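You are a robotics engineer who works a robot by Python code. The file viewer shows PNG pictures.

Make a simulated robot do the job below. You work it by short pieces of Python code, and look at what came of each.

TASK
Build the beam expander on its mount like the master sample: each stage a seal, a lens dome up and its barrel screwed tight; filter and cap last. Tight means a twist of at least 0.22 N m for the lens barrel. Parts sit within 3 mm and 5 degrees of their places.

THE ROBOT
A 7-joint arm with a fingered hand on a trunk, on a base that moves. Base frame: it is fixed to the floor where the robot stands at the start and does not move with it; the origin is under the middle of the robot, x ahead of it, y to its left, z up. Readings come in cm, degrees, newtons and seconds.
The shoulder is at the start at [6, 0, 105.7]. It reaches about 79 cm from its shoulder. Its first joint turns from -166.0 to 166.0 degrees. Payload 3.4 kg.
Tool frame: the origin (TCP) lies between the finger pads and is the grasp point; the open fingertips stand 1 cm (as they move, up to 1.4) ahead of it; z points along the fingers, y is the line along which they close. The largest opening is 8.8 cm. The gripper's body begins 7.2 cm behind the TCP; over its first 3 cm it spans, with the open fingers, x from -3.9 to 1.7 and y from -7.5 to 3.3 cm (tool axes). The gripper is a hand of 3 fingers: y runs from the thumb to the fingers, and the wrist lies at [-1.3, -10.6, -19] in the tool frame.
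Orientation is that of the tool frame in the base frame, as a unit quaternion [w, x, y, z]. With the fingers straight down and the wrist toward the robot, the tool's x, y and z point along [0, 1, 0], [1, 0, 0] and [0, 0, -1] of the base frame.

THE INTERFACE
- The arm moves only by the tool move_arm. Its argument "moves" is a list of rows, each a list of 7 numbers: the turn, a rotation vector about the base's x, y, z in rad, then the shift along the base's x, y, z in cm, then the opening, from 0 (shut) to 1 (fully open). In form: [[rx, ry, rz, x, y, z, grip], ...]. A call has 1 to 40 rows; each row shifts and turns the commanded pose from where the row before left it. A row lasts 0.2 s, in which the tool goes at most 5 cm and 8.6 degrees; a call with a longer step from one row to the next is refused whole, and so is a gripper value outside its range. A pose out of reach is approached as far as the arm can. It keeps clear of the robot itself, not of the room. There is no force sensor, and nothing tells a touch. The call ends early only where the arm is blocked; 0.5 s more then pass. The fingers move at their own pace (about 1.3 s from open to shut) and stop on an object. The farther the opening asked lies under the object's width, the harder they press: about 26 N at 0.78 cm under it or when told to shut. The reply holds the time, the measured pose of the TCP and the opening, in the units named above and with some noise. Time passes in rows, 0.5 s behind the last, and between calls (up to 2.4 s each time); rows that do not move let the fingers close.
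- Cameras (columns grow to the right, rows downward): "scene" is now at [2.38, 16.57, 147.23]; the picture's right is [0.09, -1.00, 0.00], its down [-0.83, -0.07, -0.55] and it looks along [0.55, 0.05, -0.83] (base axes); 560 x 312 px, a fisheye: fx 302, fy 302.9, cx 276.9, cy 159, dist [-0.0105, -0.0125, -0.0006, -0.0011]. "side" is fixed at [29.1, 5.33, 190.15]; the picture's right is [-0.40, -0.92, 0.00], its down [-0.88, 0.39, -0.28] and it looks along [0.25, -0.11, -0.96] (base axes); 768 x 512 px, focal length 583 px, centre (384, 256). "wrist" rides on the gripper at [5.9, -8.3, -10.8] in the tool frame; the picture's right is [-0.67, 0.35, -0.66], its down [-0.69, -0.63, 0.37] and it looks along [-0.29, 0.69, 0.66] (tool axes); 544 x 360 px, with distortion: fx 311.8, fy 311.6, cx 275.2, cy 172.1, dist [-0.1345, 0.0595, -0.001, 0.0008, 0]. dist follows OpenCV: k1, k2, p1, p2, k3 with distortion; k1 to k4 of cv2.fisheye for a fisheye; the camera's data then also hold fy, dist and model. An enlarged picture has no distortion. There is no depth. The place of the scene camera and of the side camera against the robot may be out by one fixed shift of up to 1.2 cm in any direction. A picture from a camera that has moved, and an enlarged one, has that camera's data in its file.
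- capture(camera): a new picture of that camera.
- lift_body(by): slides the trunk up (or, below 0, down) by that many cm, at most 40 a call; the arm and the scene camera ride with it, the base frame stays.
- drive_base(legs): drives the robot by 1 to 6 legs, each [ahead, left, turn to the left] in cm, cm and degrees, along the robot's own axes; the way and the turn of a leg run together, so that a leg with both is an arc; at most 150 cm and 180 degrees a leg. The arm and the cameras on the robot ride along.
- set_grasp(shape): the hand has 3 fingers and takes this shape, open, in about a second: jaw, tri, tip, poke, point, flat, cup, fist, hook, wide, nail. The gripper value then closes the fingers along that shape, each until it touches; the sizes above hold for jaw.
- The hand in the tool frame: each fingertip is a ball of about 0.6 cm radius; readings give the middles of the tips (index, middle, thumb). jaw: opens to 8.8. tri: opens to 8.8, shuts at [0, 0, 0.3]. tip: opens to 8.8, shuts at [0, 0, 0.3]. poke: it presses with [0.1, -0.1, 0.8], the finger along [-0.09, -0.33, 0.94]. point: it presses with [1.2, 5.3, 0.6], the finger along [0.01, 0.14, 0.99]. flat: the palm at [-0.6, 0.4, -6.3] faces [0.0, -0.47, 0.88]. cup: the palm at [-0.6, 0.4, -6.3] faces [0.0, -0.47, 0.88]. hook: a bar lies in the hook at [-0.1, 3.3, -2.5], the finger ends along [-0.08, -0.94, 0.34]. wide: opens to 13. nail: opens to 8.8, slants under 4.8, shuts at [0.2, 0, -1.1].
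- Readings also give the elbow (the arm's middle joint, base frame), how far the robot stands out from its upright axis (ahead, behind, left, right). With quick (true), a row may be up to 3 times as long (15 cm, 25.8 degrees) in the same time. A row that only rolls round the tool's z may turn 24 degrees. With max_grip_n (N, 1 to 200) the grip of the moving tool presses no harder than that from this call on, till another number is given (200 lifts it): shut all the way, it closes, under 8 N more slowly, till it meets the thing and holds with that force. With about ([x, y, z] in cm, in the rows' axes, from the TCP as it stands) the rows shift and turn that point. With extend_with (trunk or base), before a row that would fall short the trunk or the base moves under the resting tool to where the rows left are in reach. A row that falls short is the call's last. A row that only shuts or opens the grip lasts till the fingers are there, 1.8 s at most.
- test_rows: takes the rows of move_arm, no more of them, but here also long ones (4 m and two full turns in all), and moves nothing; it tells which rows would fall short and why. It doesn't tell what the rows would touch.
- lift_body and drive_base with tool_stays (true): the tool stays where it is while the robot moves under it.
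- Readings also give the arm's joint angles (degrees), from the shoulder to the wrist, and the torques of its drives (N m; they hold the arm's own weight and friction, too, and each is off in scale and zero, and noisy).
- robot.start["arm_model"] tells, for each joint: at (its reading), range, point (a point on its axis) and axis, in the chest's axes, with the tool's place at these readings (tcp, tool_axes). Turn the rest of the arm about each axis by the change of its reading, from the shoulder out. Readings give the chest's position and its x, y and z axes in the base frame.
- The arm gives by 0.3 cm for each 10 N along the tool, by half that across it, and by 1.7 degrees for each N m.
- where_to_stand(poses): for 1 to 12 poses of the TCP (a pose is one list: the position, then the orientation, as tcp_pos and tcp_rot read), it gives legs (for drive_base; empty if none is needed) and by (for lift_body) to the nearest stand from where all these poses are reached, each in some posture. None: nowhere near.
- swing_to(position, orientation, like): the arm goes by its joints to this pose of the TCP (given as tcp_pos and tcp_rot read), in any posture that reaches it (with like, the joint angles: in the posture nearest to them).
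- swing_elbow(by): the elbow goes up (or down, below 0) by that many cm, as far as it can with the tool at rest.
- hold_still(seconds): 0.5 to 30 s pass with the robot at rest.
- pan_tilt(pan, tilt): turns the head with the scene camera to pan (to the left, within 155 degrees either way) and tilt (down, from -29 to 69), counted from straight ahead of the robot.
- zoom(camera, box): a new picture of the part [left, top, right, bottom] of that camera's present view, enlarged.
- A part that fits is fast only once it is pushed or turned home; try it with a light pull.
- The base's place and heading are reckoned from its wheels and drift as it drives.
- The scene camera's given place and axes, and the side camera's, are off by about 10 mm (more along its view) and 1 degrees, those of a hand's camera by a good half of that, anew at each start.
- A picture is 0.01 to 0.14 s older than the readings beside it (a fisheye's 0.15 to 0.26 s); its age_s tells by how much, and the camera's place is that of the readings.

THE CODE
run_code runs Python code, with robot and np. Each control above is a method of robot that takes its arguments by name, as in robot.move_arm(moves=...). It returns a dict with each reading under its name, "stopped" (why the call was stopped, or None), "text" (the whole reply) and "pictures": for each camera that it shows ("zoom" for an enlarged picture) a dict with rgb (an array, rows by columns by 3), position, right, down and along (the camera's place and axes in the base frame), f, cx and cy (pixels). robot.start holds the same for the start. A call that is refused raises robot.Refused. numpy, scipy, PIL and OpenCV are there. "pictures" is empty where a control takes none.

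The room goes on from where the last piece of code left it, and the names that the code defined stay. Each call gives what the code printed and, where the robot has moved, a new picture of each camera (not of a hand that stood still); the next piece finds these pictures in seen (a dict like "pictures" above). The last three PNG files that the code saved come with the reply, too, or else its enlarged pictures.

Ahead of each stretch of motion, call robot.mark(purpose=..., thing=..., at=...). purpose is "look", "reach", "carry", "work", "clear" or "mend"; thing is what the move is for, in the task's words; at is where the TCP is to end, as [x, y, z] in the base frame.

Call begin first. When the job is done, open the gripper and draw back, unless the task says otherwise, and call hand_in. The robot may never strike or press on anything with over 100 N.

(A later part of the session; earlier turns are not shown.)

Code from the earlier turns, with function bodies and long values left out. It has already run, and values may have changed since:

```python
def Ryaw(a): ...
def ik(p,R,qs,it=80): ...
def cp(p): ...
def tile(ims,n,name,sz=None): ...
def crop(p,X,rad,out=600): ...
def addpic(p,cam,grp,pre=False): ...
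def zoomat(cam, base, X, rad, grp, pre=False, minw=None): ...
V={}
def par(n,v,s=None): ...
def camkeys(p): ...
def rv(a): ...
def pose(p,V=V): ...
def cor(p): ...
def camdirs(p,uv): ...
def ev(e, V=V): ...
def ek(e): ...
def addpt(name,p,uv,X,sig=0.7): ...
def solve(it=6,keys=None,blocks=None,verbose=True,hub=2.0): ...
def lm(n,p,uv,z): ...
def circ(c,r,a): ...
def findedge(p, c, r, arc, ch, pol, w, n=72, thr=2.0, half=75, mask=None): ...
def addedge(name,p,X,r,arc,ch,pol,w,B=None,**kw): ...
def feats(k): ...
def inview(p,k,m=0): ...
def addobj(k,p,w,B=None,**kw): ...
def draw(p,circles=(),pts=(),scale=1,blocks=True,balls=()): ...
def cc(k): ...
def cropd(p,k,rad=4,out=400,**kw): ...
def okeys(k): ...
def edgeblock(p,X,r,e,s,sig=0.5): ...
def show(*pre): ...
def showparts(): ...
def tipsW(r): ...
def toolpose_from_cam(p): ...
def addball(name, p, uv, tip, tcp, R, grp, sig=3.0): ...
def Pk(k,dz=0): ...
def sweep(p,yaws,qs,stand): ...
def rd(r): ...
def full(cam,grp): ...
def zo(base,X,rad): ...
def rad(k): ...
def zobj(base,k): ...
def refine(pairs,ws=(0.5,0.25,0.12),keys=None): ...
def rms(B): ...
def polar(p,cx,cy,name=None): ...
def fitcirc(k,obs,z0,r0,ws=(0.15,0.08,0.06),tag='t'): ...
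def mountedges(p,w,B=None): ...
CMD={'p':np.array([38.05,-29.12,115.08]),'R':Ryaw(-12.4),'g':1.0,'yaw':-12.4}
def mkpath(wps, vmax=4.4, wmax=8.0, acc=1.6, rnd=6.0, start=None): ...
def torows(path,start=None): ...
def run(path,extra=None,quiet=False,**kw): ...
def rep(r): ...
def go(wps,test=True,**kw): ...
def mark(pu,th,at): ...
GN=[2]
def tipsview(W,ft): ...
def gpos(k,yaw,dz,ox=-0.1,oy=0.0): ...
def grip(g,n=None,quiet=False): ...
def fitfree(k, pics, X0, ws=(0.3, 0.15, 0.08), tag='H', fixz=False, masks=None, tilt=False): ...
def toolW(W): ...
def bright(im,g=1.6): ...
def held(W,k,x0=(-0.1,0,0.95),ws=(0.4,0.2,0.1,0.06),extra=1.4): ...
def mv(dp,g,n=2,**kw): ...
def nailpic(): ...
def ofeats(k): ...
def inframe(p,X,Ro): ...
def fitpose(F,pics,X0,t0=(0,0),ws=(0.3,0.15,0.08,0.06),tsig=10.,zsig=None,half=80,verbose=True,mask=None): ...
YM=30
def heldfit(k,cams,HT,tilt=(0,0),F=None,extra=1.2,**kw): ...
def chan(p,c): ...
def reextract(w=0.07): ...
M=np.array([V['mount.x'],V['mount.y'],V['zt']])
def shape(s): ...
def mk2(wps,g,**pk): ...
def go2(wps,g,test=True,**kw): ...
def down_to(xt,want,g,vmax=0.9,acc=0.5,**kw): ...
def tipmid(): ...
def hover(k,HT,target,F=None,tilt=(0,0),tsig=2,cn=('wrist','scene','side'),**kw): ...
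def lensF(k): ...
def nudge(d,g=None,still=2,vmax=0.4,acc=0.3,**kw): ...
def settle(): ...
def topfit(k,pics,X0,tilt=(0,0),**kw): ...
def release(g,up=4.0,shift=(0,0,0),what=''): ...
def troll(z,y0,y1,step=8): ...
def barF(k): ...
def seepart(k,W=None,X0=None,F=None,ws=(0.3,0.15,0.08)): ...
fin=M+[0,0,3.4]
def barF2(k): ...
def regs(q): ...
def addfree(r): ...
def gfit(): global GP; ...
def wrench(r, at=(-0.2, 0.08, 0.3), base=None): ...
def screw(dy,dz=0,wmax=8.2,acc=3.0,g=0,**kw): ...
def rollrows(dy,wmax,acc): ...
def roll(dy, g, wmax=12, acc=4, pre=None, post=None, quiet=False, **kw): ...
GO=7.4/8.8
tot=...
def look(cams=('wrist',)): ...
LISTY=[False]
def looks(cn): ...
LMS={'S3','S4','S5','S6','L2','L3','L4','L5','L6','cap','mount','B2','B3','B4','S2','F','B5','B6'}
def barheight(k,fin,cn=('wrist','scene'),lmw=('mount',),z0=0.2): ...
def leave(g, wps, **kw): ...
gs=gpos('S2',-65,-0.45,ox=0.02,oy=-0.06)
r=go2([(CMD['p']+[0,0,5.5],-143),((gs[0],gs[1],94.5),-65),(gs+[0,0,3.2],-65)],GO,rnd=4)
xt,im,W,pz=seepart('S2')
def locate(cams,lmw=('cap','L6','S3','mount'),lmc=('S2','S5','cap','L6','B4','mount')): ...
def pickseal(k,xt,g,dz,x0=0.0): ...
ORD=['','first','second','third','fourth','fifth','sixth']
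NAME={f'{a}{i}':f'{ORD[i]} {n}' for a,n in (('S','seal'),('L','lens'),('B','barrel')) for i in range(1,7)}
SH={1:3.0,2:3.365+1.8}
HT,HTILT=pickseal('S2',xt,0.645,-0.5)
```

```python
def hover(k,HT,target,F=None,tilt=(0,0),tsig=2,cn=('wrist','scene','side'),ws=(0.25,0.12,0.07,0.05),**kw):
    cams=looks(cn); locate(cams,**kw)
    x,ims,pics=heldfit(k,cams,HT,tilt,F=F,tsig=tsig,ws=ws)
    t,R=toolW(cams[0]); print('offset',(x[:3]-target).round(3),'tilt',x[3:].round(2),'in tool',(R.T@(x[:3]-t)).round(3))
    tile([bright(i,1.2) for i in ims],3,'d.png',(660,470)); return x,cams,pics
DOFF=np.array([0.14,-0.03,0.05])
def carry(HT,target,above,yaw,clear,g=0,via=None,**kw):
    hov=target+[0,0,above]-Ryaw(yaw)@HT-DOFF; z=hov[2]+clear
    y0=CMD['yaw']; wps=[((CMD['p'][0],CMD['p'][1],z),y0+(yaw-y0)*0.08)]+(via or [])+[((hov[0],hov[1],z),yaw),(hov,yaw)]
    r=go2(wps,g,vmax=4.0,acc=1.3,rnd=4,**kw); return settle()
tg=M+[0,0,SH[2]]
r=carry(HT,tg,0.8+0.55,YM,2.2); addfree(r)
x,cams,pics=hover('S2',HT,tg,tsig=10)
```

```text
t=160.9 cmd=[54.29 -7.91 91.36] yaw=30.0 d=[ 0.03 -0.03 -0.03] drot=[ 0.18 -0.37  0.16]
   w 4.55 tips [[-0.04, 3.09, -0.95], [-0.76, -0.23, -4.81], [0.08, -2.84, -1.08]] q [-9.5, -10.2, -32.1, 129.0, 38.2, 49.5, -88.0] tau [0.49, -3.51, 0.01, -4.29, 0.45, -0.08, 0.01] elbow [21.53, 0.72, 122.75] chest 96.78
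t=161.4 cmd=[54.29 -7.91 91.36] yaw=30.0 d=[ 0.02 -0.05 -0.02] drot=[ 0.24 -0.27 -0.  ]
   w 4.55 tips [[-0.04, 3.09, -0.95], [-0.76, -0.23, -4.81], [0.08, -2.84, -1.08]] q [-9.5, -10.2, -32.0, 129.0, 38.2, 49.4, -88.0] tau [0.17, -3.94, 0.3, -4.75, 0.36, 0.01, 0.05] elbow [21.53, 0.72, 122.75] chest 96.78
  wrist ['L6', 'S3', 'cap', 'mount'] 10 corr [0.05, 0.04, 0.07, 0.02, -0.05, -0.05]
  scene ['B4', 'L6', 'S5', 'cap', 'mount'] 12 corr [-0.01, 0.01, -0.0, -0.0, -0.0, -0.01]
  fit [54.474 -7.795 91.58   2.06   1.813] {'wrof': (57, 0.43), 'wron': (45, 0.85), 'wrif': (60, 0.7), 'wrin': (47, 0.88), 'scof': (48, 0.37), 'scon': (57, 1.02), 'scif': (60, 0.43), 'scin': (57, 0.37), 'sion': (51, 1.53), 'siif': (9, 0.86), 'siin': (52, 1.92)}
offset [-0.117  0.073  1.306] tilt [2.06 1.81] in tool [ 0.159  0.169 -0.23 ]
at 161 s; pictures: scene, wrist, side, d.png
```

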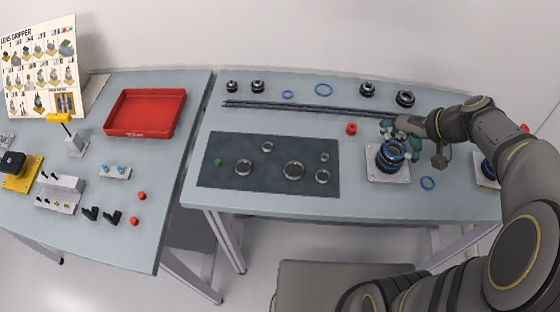

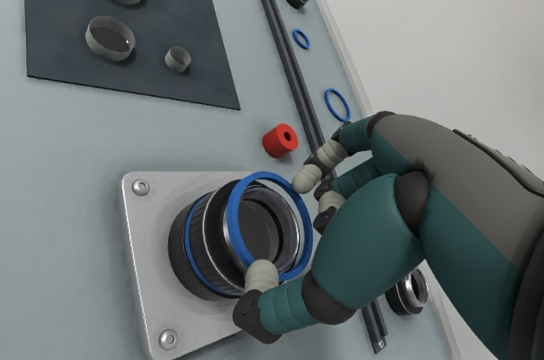

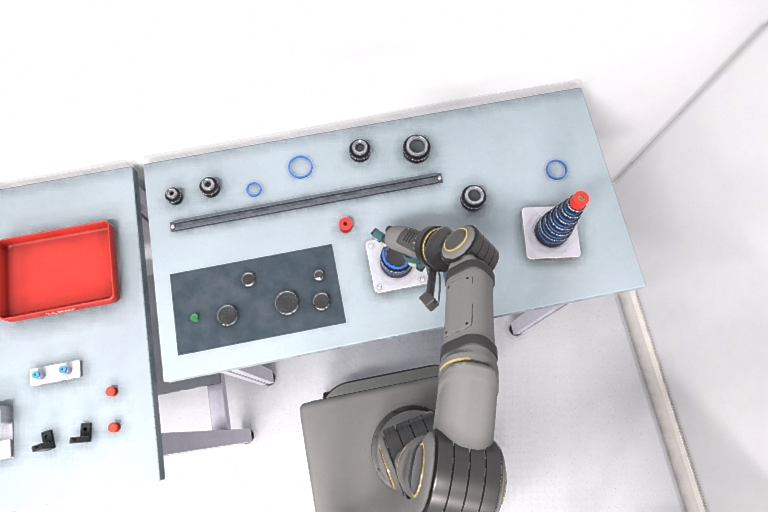

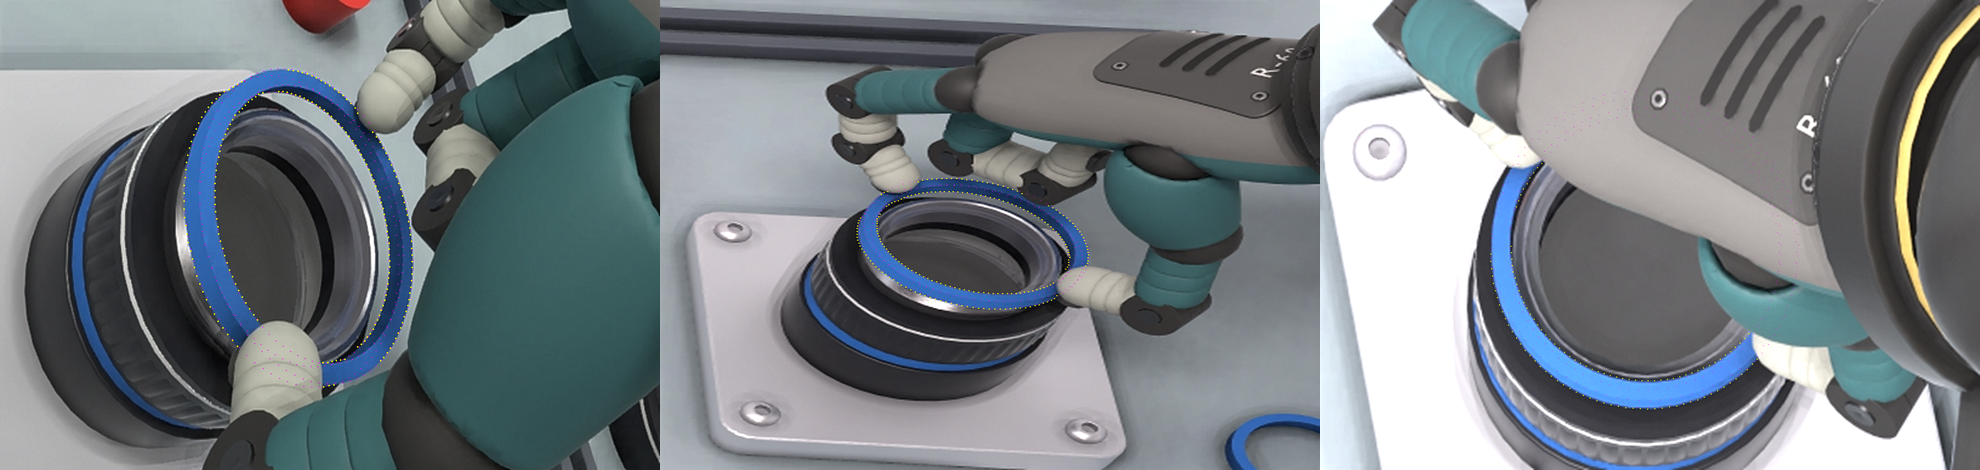

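```python
def insert(off,dzs,g=0):
    p0=CMD['p'].copy(); c=np.array([-off[0],-off[1],0])
    return run([np.r_[p0+c*min(1,0.7+0.3*i)+[0,0,dz],CMD['yaw'],g] for i,dz in enumerate(dzs)])
def sealF(k): return [f for f in ofeats(k) if f[0] in('on','in')]+[('of',V['S.h'],V[k+'.ro'],list(np.r_[92:122:3,238:270:3]),'blue',-1)]
off=x[:3]-tg; d=off[2]-0.35
r=insert(off,[-0.12*d,-0.35*d,-0.62*d,-0.86*d,-d]); wrench(r)
W=look(); locate([W]); pz=zo(W,tg+[0,0,0.6],3.8)
x,ims=fitpose(sealF('S2'),[pz],tg+[0,0,0.35],x[3:],ws=(0.2,0.1,0.06)); print('offset',(x[:3]-tg).round(3))
tile([bright(ims[0],1.3)],1,'d.png')
```

```text
t=162.6 cmd=[54.41 -7.98 90.4 ] yaw=30.0 d=[ 0.19  0.   -0.08] drot=[ 0.24 -0.27 -0.  ]
   w 4.49 tips [[-0.04, 3.09, -0.95], [-0.76, -0.23, -4.81], [0.08, -2.84, -1.08]] q [-9.8, -8.7, -32.7, 129.6, 40.1, 48.5, -90.3] tau [-0.14, -3.61, 0.11, -4.5, 0.46, -0.19, 0.01] elbow [22.44, 0.17, 123.05] chest 96.78
   force [-0.8  1.   1. ] moment [-0.02 -0.   -0.01] sd 0.04
  wrist ['L6', 'S3', 'cap', 'mount'] 10 corr [0.13, 0.07, 0.12, -0.1, 0.04, -0.02]
  fit [54.419 -7.846 90.816  6.748  6.195] {'wron': (43, 1.19), 'wrin': (40, 0.8), 'wrof': (21, 0.41)}
offset [-0.173  0.022  0.542]
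at 163 s; pictures: scene, wrist, side, d.png
```

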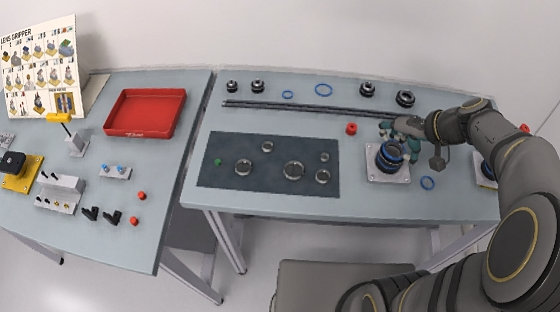

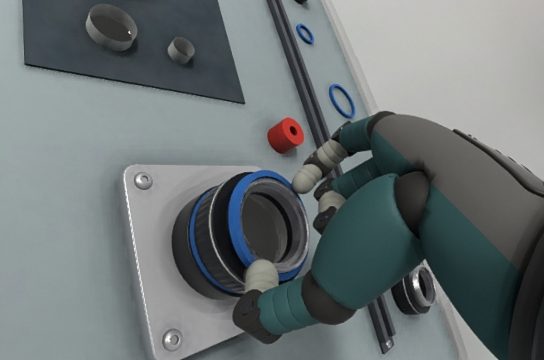

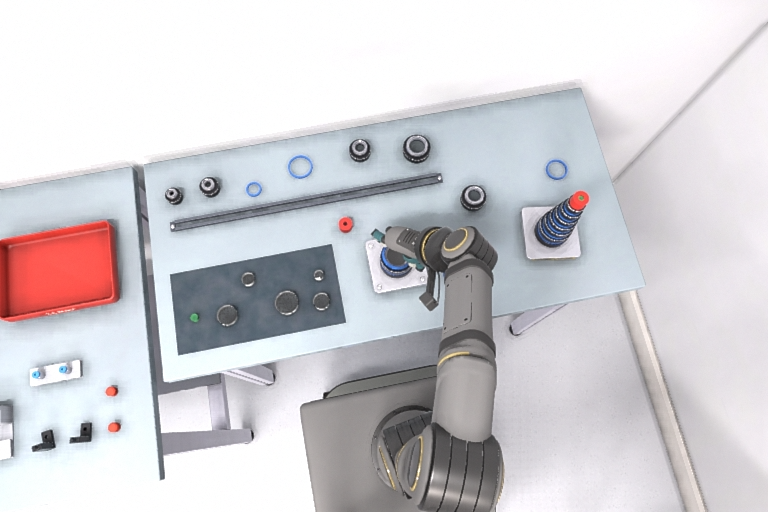

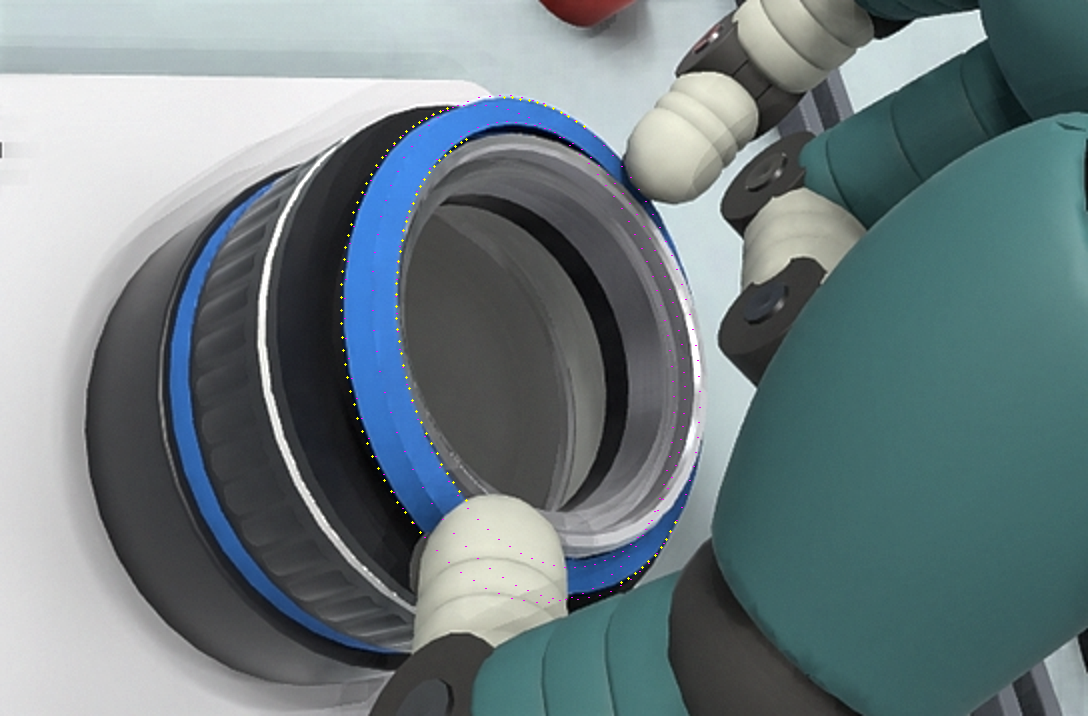

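```python
def checkseal(k,tg):
    cams=looks(('wrist','scene','side')); locate(cams)
    pics=[zo(c,tg+[0,0,0.4],rad(k)+1.1) for c in cams]
    x,ims=fitpose([f for f in ofeats(k) if f[0] in('on','in')],pics,tg,(0,0),ws=(0.2,0.1,0.05)); print('offset',(x[:3]-tg).round(3),'tilt',x[3:].round(1))
    tile([bright(i,1.2) for i in ims],3,'d.png',(660,470)); return x
r=release(0.62,4.0,Ryaw(YM)@np.array([0.08,0.0,-0.03]),'second seal'); addfree(r)
x=checkseal('S2',tg)
```

```text
t=164.8 cmd=[54.37 -7.91 94.43] yaw=30.0 d=[ 0.02 -0.11 -0.06] drot=[ 0.14 -0.21 -0.  ]
   w 5.42 tips [[-0.01, 3.39, -0.67], [-0.84, -0.31, -4.02], [0.01, -3.36, -0.8]] q [-8.7, -12.9, -30.2, 125.4, 33.9, 53.3, -81.7] tau [-0.08, -3.1, 0.42, -4.95, 0.4, 0.02, 0.06] elbow [20.41, 0.85, 122.9] chest 96.78
  wrist ['L6', 'S3', 'cap', 'mount'] 10 corr [0.11, 0.12, 0.01, -0.11, 0.02, -0.06]
  scene ['B4', 'L6', 'S5', 'cap', 'mount'] 12 corr [-0.01, 0.01, -0.0, -0.0, -0.0, -0.01]
  fit [54.543 -7.809 90.2    1.884  2.873] {'wron': (60, 0.8), 'wrin': (60, 1.12), 'scon': (60, 1.27), 'scin': (60, 0.42), 'sion': (60, 0.63), 'siin': (60, 1.0)}
offset [-0.048  0.059 -0.074] tilt [1.9 2.9]
at 165 s; pictures: scene, wrist, side, d.png
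```

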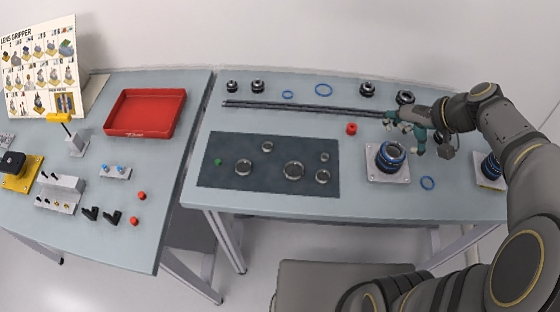

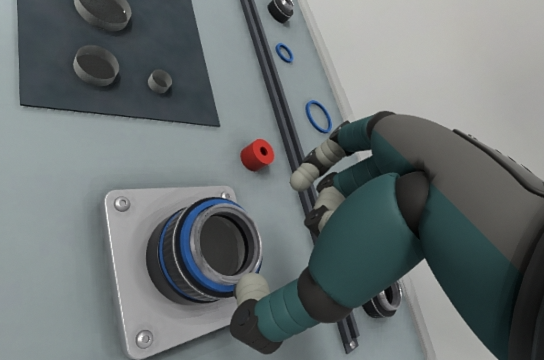

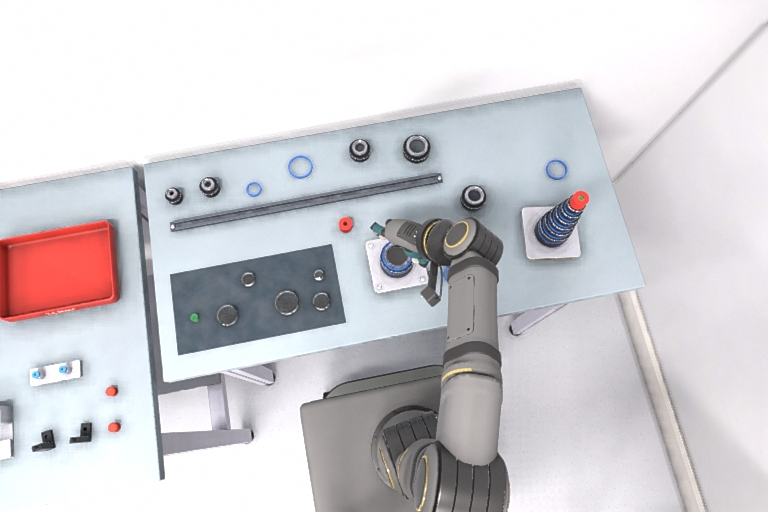

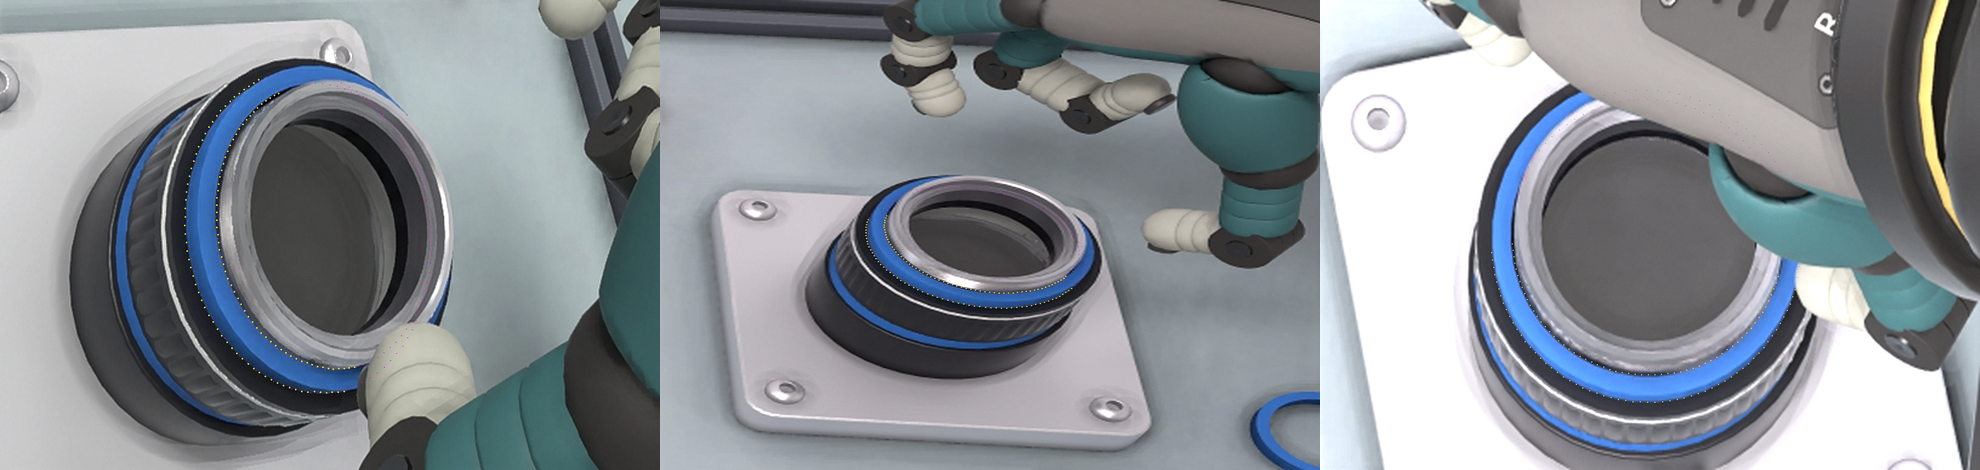

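```python
def tolens(k,yaw,zc,via=None):
    gl=gpos(k,yaw,0.98,ox=-0.15)-DOFF*[1,1,0]; mark('reach',NAME[k],gl); shape('jaw')
    g=(2*rad(k)+1.3)/8.8
    r=go2((via or [])+[((gl[0],gl[1],zc),yaw),(gl+[0,0,2.2],yaw)],g,rnd=4); addfree(r)
    xt,im,W,pz=seepart(k); tile([bright(im)],1,'d.png',(816,537)); return xt
xt=tolens('L2',40,93.5)
```

```text
t=168.2 cmd=[55.31 13.33 88.55] yaw=40.0 d=[ 0.14  0.01 -0.2 ] drot=[-0.26 -0.01 -0.16]
   w 5.35 tips [[0.51, 3.31, 0.29], [-0.87, 3.26, 0.38], [0.0, -3.29, 0.31]] q [-24.4, -12.6, -4.6, 138.4, 40.9, 28.0, -64.9] tau [-0.1, -3.93, -0.5, -4.2, 0.32, -0.26, 0.01] elbow [21.18, 1.84, 122.82] chest 96.78
  fit [ 5.5576e+01  1.3126e+01  8.5430e+01  1.0000e-03 -2.0000e-03] {'wrof': (60, 0.07), 'wron': (48, 0.11), 'wrin': (45, 0.09)}
L2 seen-model [ 0.03 -0.06  0.06] in tool [-0.087  0.04   3.201]
at 168 s; pictures: scene, wrist, side, d.png
```

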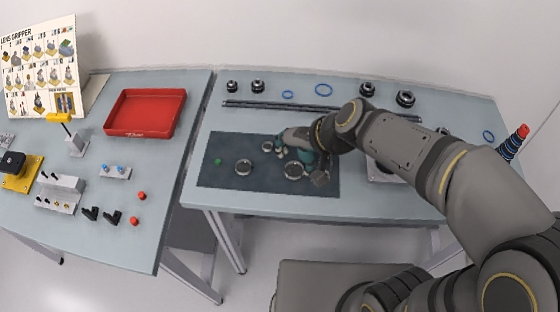

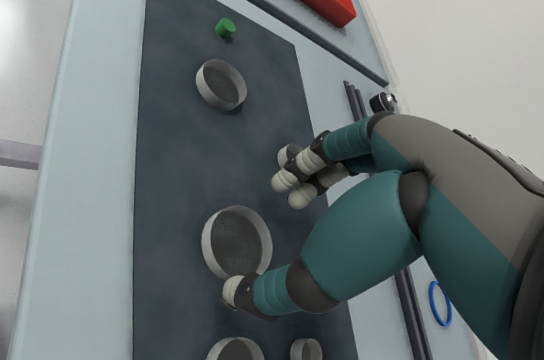

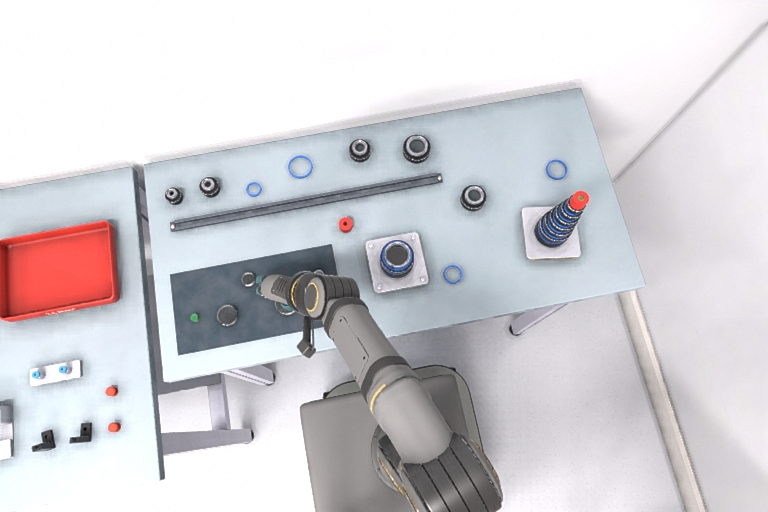

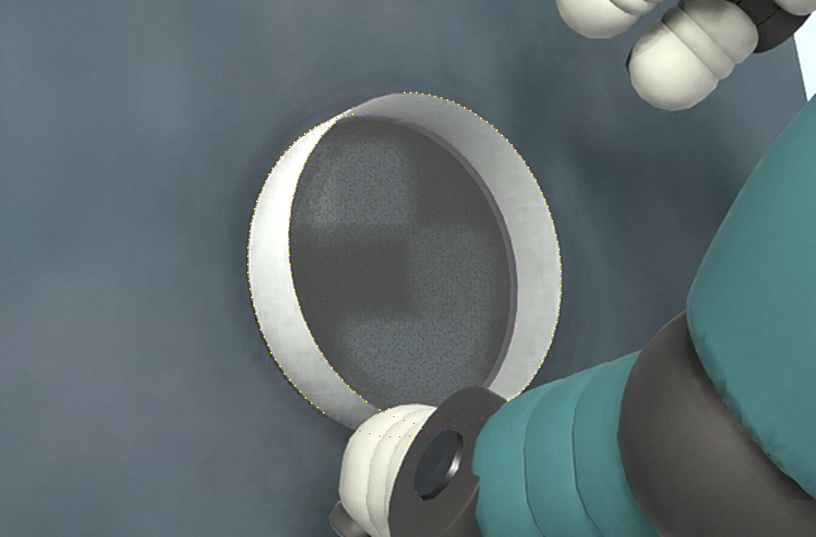

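```python
def picklens(k,xt,n=8,zt_=0.98):
    r=down_to(xt,(-0.17,0,zt_),CMD['g'])
    r=grip(0,n); LMS.discard(k)
    W=look(); t,R=toolW(W); ht,im,W,pz=seepart(k,W,t+R@np.array([-0.17,tipmid(),zt_])); return ht
def seatpos(i): return M+[0,0,SH[i]+0.585+0.09]
HT=picklens('L2',xt); seat=seatpos(2)
mark('carry',NAME['L2'],seat-Ryaw(YM)@HT)
r=carry(HT,seat,0.6,YM,2.0); addfree(r)
x,cams,pics=hover('L2',[HT[0],tipmid(),HT[2]+0.04],seat,F=lensF('L2'),tsig=5)
```

```text
t=169.6 cmd=[55.28 13.42 86.32] yaw=40.0 d=[ 0.23 -0.05 -0.13] drot=[-0.15 -0.06 -0.16]
   w 5.35 tips [[0.51, 3.31, 0.29], [-0.87, 3.26, 0.38], [0.0, -3.29, 0.31]] q [-26.7, -9.4, -6.7, 140.4, 48.1, 24.1, -72.8] tau [-0.32, -3.84, -0.33, -4.2, 0.3, -0.21, -0.01] elbow [22.6, 1.63, 123.3] chest 96.78
t=171.1 cmd=[55.28 13.42 86.32] yaw=40.0 d=[ 0.23 -0.05 -0.13] drot=[-0.15 -0.06 -0.16]
   w 3.53 tips [[0.46, 2.27, 0.25], [-0.95, 2.35, 0.29], [0.03, -2.48, 0.16]] q [-26.7, -9.5, -6.7, 140.4, 48.1, 24.1, -72.8] tau [-0.04, -4.06, -0.14, -4.47, 0.24, -0.12, 0.02] elbow [22.6, 1.63, 123.3] chest 96.78
  fit [ 5.5589e+01  1.3176e+01  8.5431e+01 -4.0000e-03 -2.0000e-03] {'wrof': (21, 0.32), 'wron': (38, 0.1), 'wrin': (35, 0.17)}
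L2 seen-model [ 0.07 -0.01  0.1 ] in tool [-0.228  0.001  0.877]
t=173.9 cmd=[54.34 -7.64 92.38] yaw=30.0 d=[ 0.02 -0.13 -0.27] drot=[-0.21 -0.14 -0.26]
   w 3.48 tips [[0.56, 2.27, 0.3], [-0.95, 2.35, 0.29], [0.03, -2.48, 0.16]] q [-7.3, -11.5, -29.0, 128.3, 36.5, 50.2, -85.2] tau [-0.17, -3.3, 0.01, -4.47, 0.46, -0.09, -0.01] elbow [21.08, 1.09, 123.13] chest 96.79
t=174.4 cmd=[54.34 -7.64 92.38] yaw=30.0 d=[ 0.04 -0.12 -0.31] drot=[-0.21 -0.14 -0.26]
   w 3.48 tips [[0.56, 2.27, 0.3], [-0.95, 2.35, 0.29], [0.03, -2.48, 0.16]] q [-7.4, -11.4, -29.0, 128.3, 36.6, 50.1, -85.2] tau [0.15, -3.71, 0.2, -4.71, 0.39, -0.02, 0.06] elbow [20.87, 1.12, 123.02] chest 96.79
  wrist ['L6', 'S3', 'cap', 'mount'] 10 corr [0.0, 0.04, -0.02, -0.05, 0.0, -0.08]
  scene ['B4', 'L6', 'S5', 'cap', 'mount'] 12 corr [-0.01, 0.01, -0.0, -0.01, -0.0, -0.01]
  fit [54.544 -8.006 91.422 -1.051  0.308] {'wron': (36, 0.21), 'wrin': (33, 0.2), 'scon': (51, 0.1), 'scin': (43, 0.28), 'sion': (44, 0.17), 'siin': (43, 0.16)}
offset [-0.047 -0.138  0.473] tilt [-1.05  0.31] in tool [-0.239 -0.052  0.891]
at 174 s; pictures: scene, wrist, side, d.png
```

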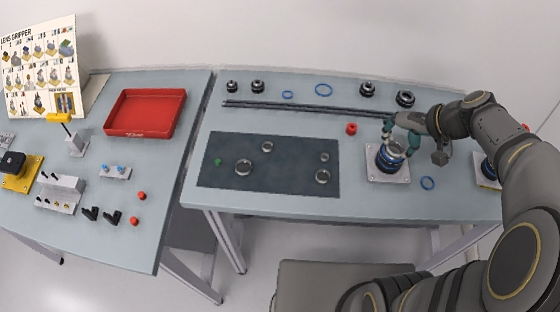

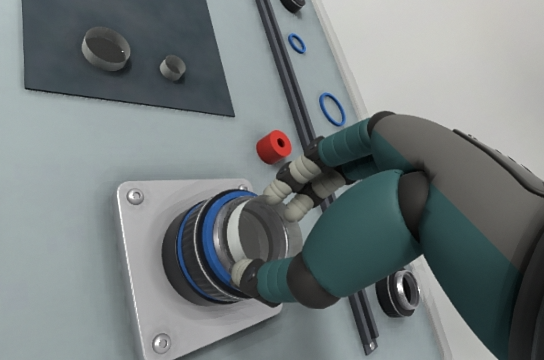

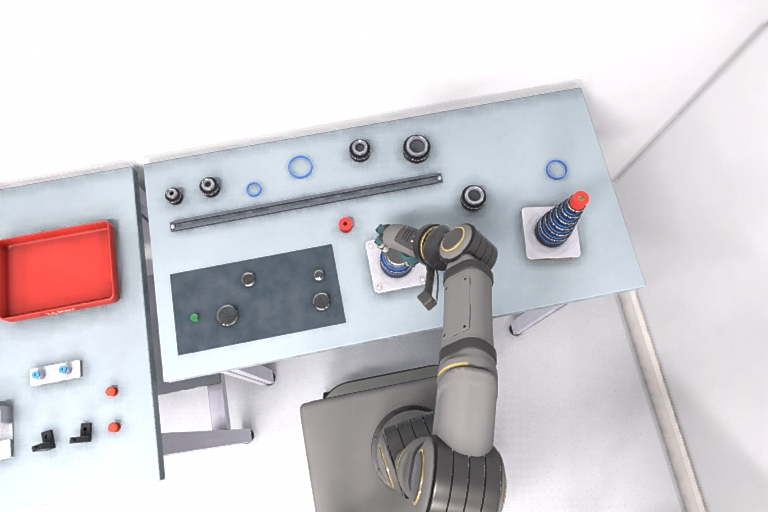

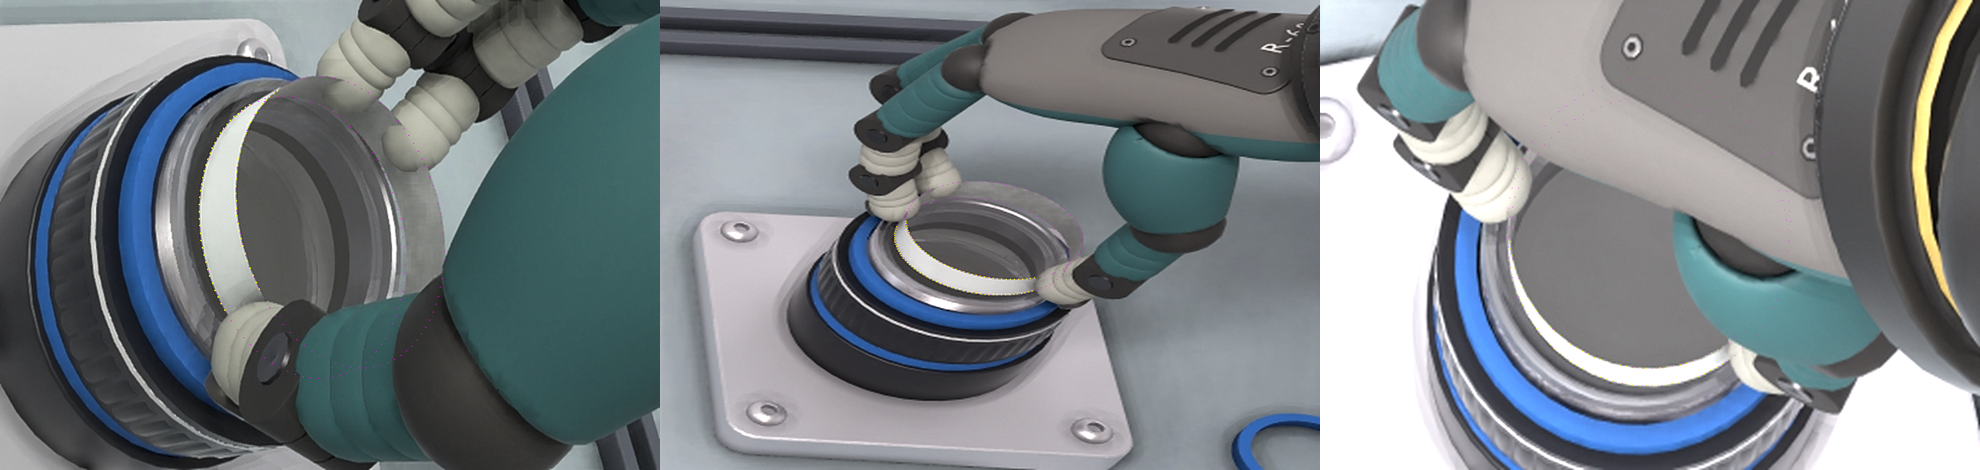

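```python
def checklens(k,seat,cn=('wrist','scene','side'),z0=0.0):
    cams=looks(cn); locate(cams)
    pics=[zo(c,seat+[0,0,0.4],rad(k)+1.2) for c in cams]
    x1,ims=fitpose([('in',V[k+'.h'],V[k+'.r'],'near','lens',1)],pics,seat+[0,0,z0],(0,0),ws=(0.15,0.08,0.05),tsig=4); print('offset',(x1[:3]-seat).round(3),'tilt',x1[3:].round(1))
    tile([bright(i,1.2) for i in ims],3,'d.png',(660,470)); return x1
off=x[:3]-seat; d=off[2]+0.04
r=insert(off,[-0.05*d,-0.25*d,-0.55*d,-0.85*d,-d]); wrench(r); settle()
x=checklens('L2',seat)
```

```text
t=175.6 cmd=[54.38 -7.5  91.86] yaw=30.0 d=[ 0.16 -0.09 -0.03] drot=[-0.21 -0.14 -0.26]
   w 3.6 tips [[0.41, 2.21, 0.28], [-0.9, 2.34, 0.38], [0.03, -2.48, 0.16]] q [-7.6, -11.0, -29.1, 128.8, 37.3, 49.5, -86.0] tau [0.3, -2.68, -0.42, -3.73, 0.06, -0.3, -0.02] elbow [21.44, 1.15, 122.92] chest 96.8
   force [-1.2 -0.5  3.3] moment [-0.05  0.    0.  ] sd 0.04
t=176.1 cmd=[54.38 -7.5  91.86] yaw=30.0 d=[ 0.16 -0.09 -0.04] drot=[-0.21 -0.14 -0.26]
   w 3.6 tips [[0.41, 2.21, 0.28], [-0.9, 2.34, 0.38], [0.03, -2.48, 0.16]] q [-7.6, -11.0, -29.1, 128.8, 37.3, 49.4, -86.1] tau [0.41, -2.83, -0.1, -4.0, -0.04, -0.2, 0.02] elbow [21.44, 1.15, 122.92] chest 96.8
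  wrist ['L6', 'S3', 'cap', 'mount'] 10 corr [-0.1, -0.05, 0.03, -0.02, -0.03, -0.03]
  scene ['B4', 'L6', 'S5', 'cap', 'mount'] 12 corr [-0.02, 0.02, 0.0, -0.01, -0.0, -0.01]
  fit [54.628 -7.931 91.065 -2.53  -1.084] {'wrin': (31, 0.12), 'scin': (43, 0.1), 'siin': (41, 0.16)}
offset [ 0.036 -0.064  0.116] tilt [-2.5 -1.1]
at 176 s; pictures: scene, wrist, side, d.png
```

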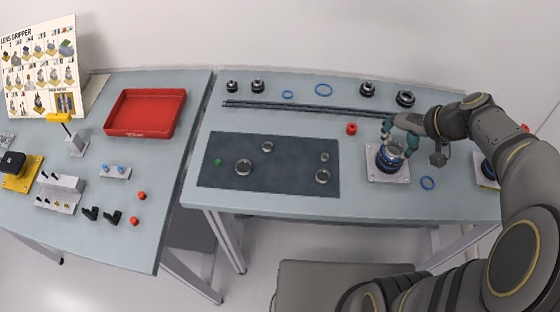

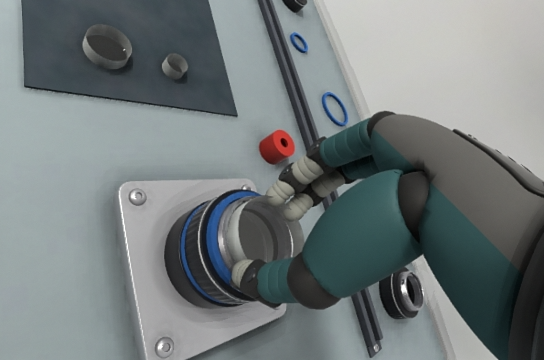

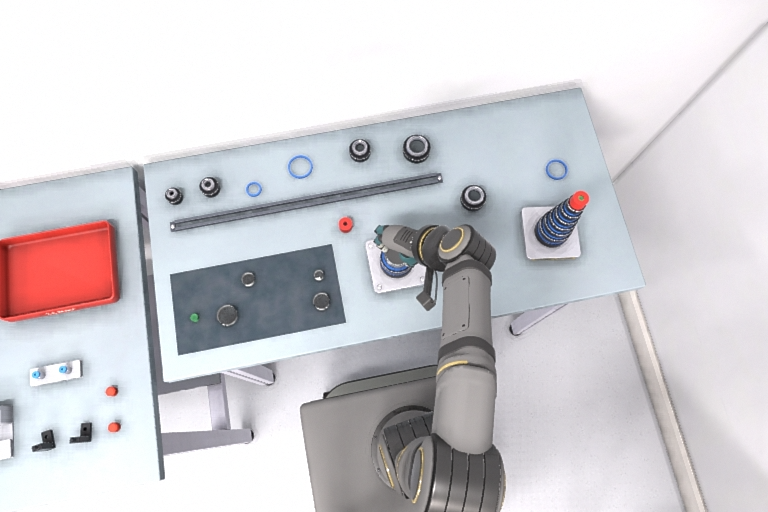

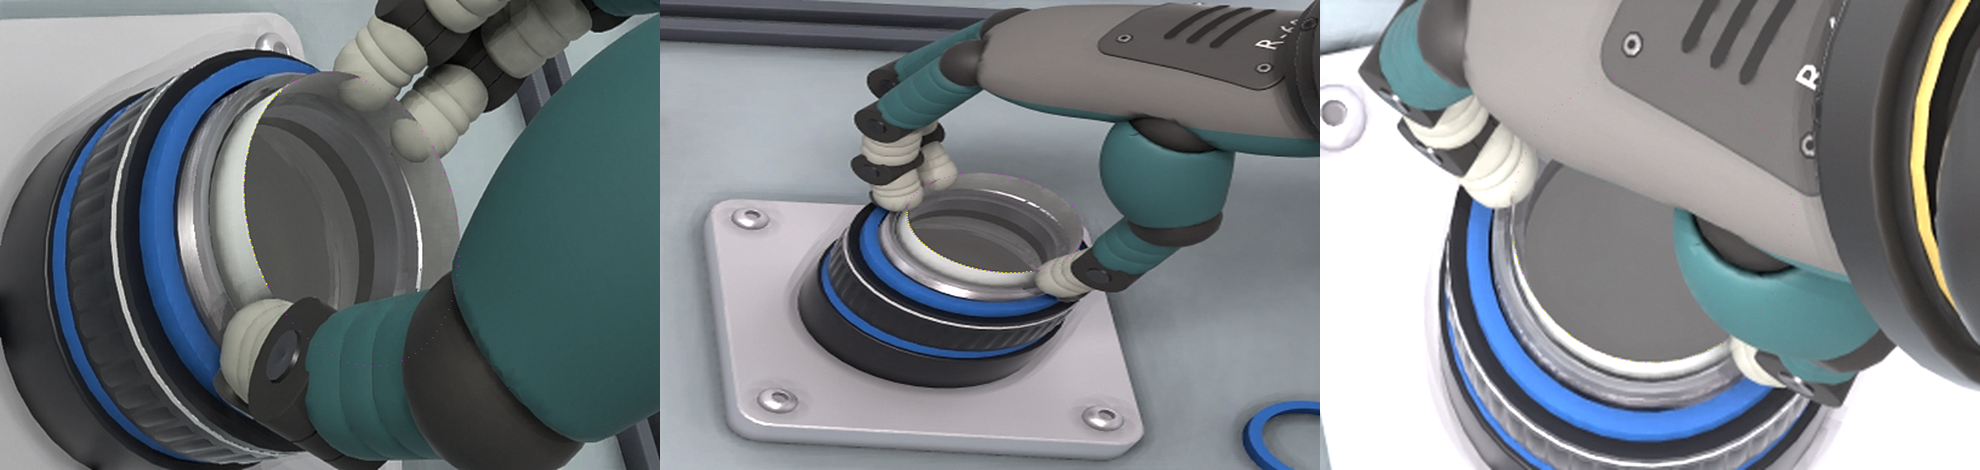

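```python
r=nudge([-0.06,0.11,0.02],still=0,vmax=0.08,acc=0.08); wrench(r); settle()
x=checklens('L2',seat)
```

```text
t=177.0 cmd=[54.32 -7.39 91.88] yaw=30.0 d=[ 0.2  -0.16 -0.04] drot=[-0.21 -0.14 -0.41]
   w 3.6 tips [[0.41, 2.21, 0.28], [-0.9, 2.34, 0.38], [0.03, -2.48, 0.16]] q [-7.6, -11.2, -28.9, 129.0, 37.1, 49.3, -85.8] tau [0.23, -3.8, 0.63, -3.65, 0.09, 0.22, 0.08] elbow [21.08, 1.2, 122.62] chest 96.79
   force [ 1.4 -1.   0.9] moment [ 0.07 -0.02  0.  ] sd 0.04
t=177.5 cmd=[54.32 -7.39 91.88] yaw=30.0 d=[ 0.22 -0.07 -0.08] drot=[-0.21 -0.14 -0.41]
   w 3.6 tips [[0.41, 2.21, 0.28], [-0.9, 2.34, 0.38], [0.03, -2.48, 0.16]] q [-7.6, -11.3, -28.9, 129.0, 37.1, 49.3, -85.7] tau [0.03, -3.25, 0.35, -4.01, 0.19, 0.36, 0.05] elbow [21.08, 1.2, 122.62] chest 96.79
  wrist ['L6', 'S3', 'cap', 'mount'] 10 corr [0.02, -0.02, -0.01, 0.04, 0.03, -0.12]
  scene ['B4', 'L6', 'S5', 'cap', 'mount'] 12 corr [-0.01, 0.02, 0.0, -0.0, -0.01, -0.01]
  fit [54.61  -7.885 91.068 -2.016 -0.451] {'wrin': (32, 0.21), 'scin': (43, 0.14), 'siin': (42, 0.21)}
offset [ 0.018 -0.017  0.119] tilt [-2.  -0.5]
at 178 s; pictures: scene, wrist, side, d.png
```

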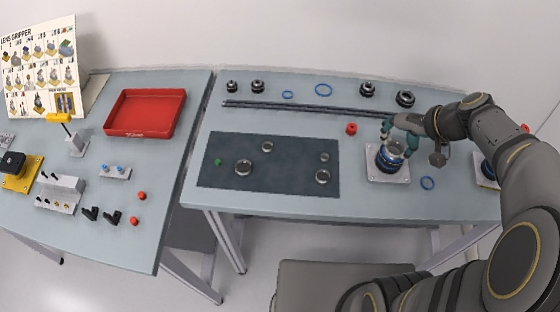

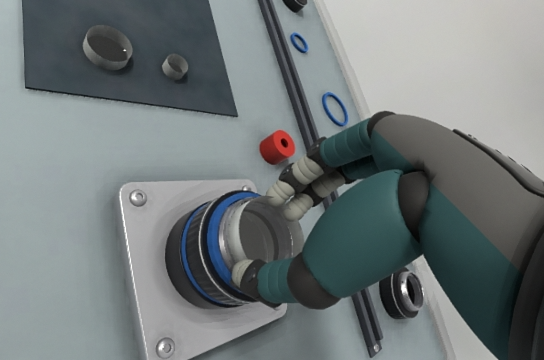

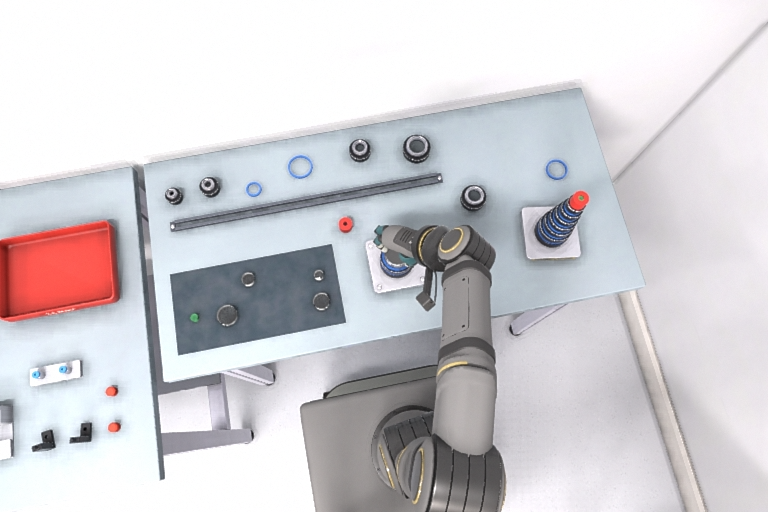

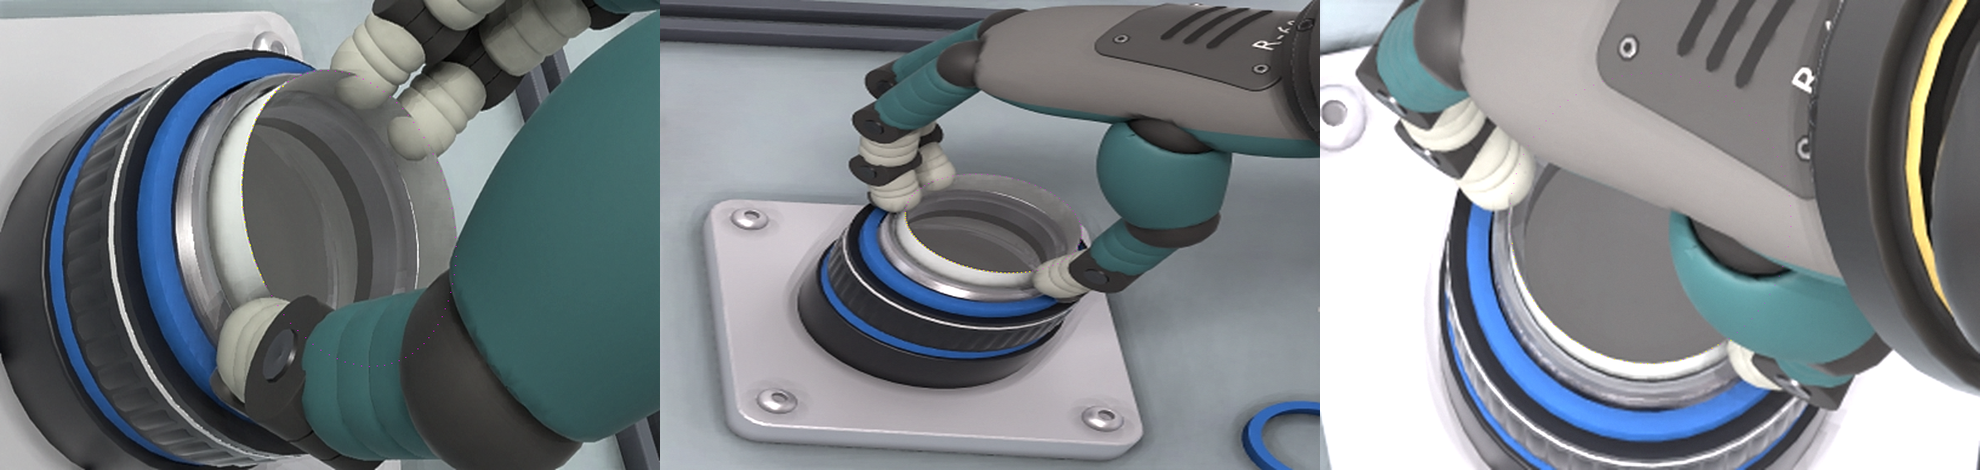

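```python
r=release(0.68,3.5,(0,0,0),NAME['L2']); addfree(r)
x=checklens('L2',seat)
```

```text
t=180.0 cmd=[54.32 -7.39 95.38] yaw=30.0 d=[ 0.21 -0.07 -0.1 ] drot=[-0.26  0.02 -0.41]
   w 5.95 tips [[0.48, 3.68, 0.3], [-0.87, 3.59, 0.32], [-0.01, -3.57, 0.33]] q [-6.7, -14.1, -27.0, 124.9, 32.6, 53.9, -79.1] tau [-0.03, -3.43, 0.22, -5.06, 0.4, 0.0, 0.04] elbow [19.93, 1.21, 122.96] chest 96.79
  wrist ['L6', 'S3', 'cap', 'mount'] 10 corr [0.03, 0.04, -0.01, -0.02, -0.05, -0.15]
  scene ['B4', 'L6', 'S5', 'cap', 'mount'] 12 corr [-0.02, 0.02, 0.0, -0.01, -0.01, -0.01]
  fit [54.597 -7.855 90.928 -0.345 -0.25 ] {'wrin': (48, 0.08), 'scin': (56, 0.09), 'siin': (51, 0.17)}
offset [ 0.005  0.013 -0.022] tilt [-0.3 -0.2]
at 180 s; pictures: scene, wrist, side, d.png
```

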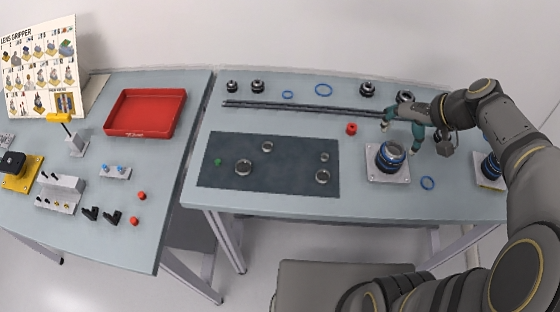

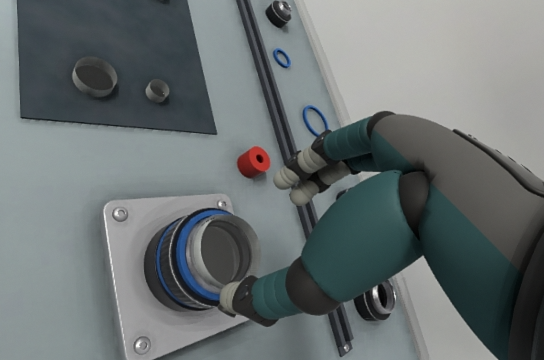

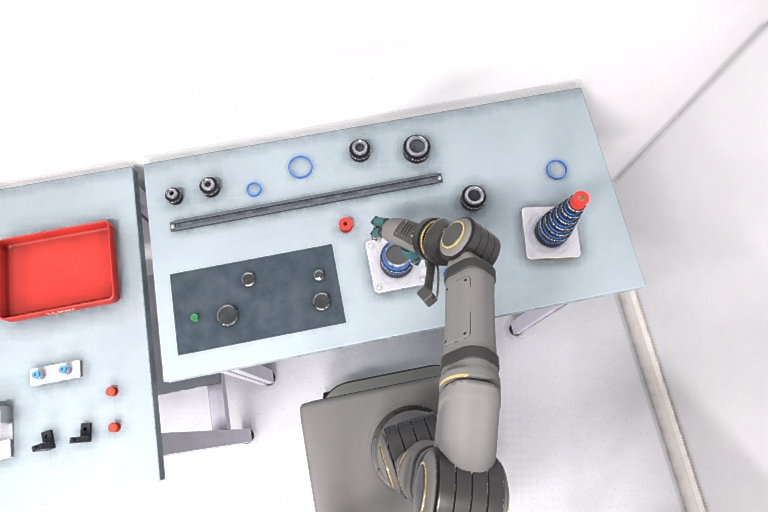

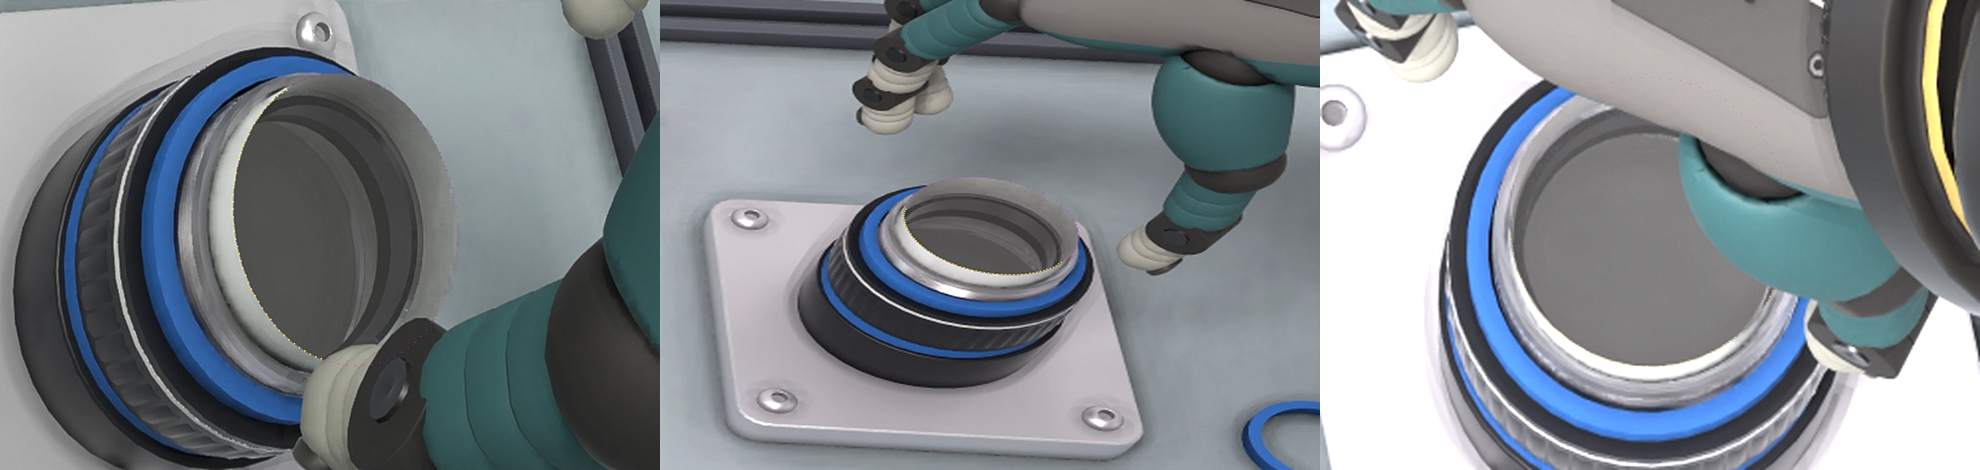

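```python
def tobarrel(k,yaw,zc,via=None):
    gb=gpos(k,yaw,1.3,ox=-0.17)-DOFF*[1,1,0]; mark('reach',NAME[k],gb); g=(2*rad(k)+1.4)/8.8
    r=go2((via or [])+[((gb[0],gb[1],zc),yaw),(gb+[0,0,3.0],yaw)],g,rnd=3.5); addfree(r)
    xt,im,W,pz=seepart(k); tile([bright(im)],1,'d.png',(816,537)); return xt
xt=tobarrel('B2',5,95.0)
```

```text
t=182.3 cmd=[ 73.66 -20.34  89.41] yaw=5.0 d=[ 0.21 -0.03 -0.11] drot=[ 0.    0.   -0.22]
   w 6.73 tips [[0.47, 4.06, 0.31], [-0.91, 4.01, 0.27], [-0.01, -4.17, 0.17]] q [1.5, 35.5, -26.3, 78.9, 52.0, 48.0, -66.1] tau [0.54, -11.08, -1.45, -4.51, 0.43, -0.25, -0.01] elbow [40.24, -3.15, 116.08] chest 96.8
  fit [ 7.3736e+01 -2.0510e+01  8.4981e+01  2.0000e-03  3.0000e-03] {'wron': (52, 0.08), 'wrwl': (48, 0.12), 'wrtop': (18, 0.13)}
B2 seen-model [-0.08  0.03 -0.13] in tool [-0.11  -0.113  4.317]
at 182 s; pictures: scene, wrist, side, d.png
```

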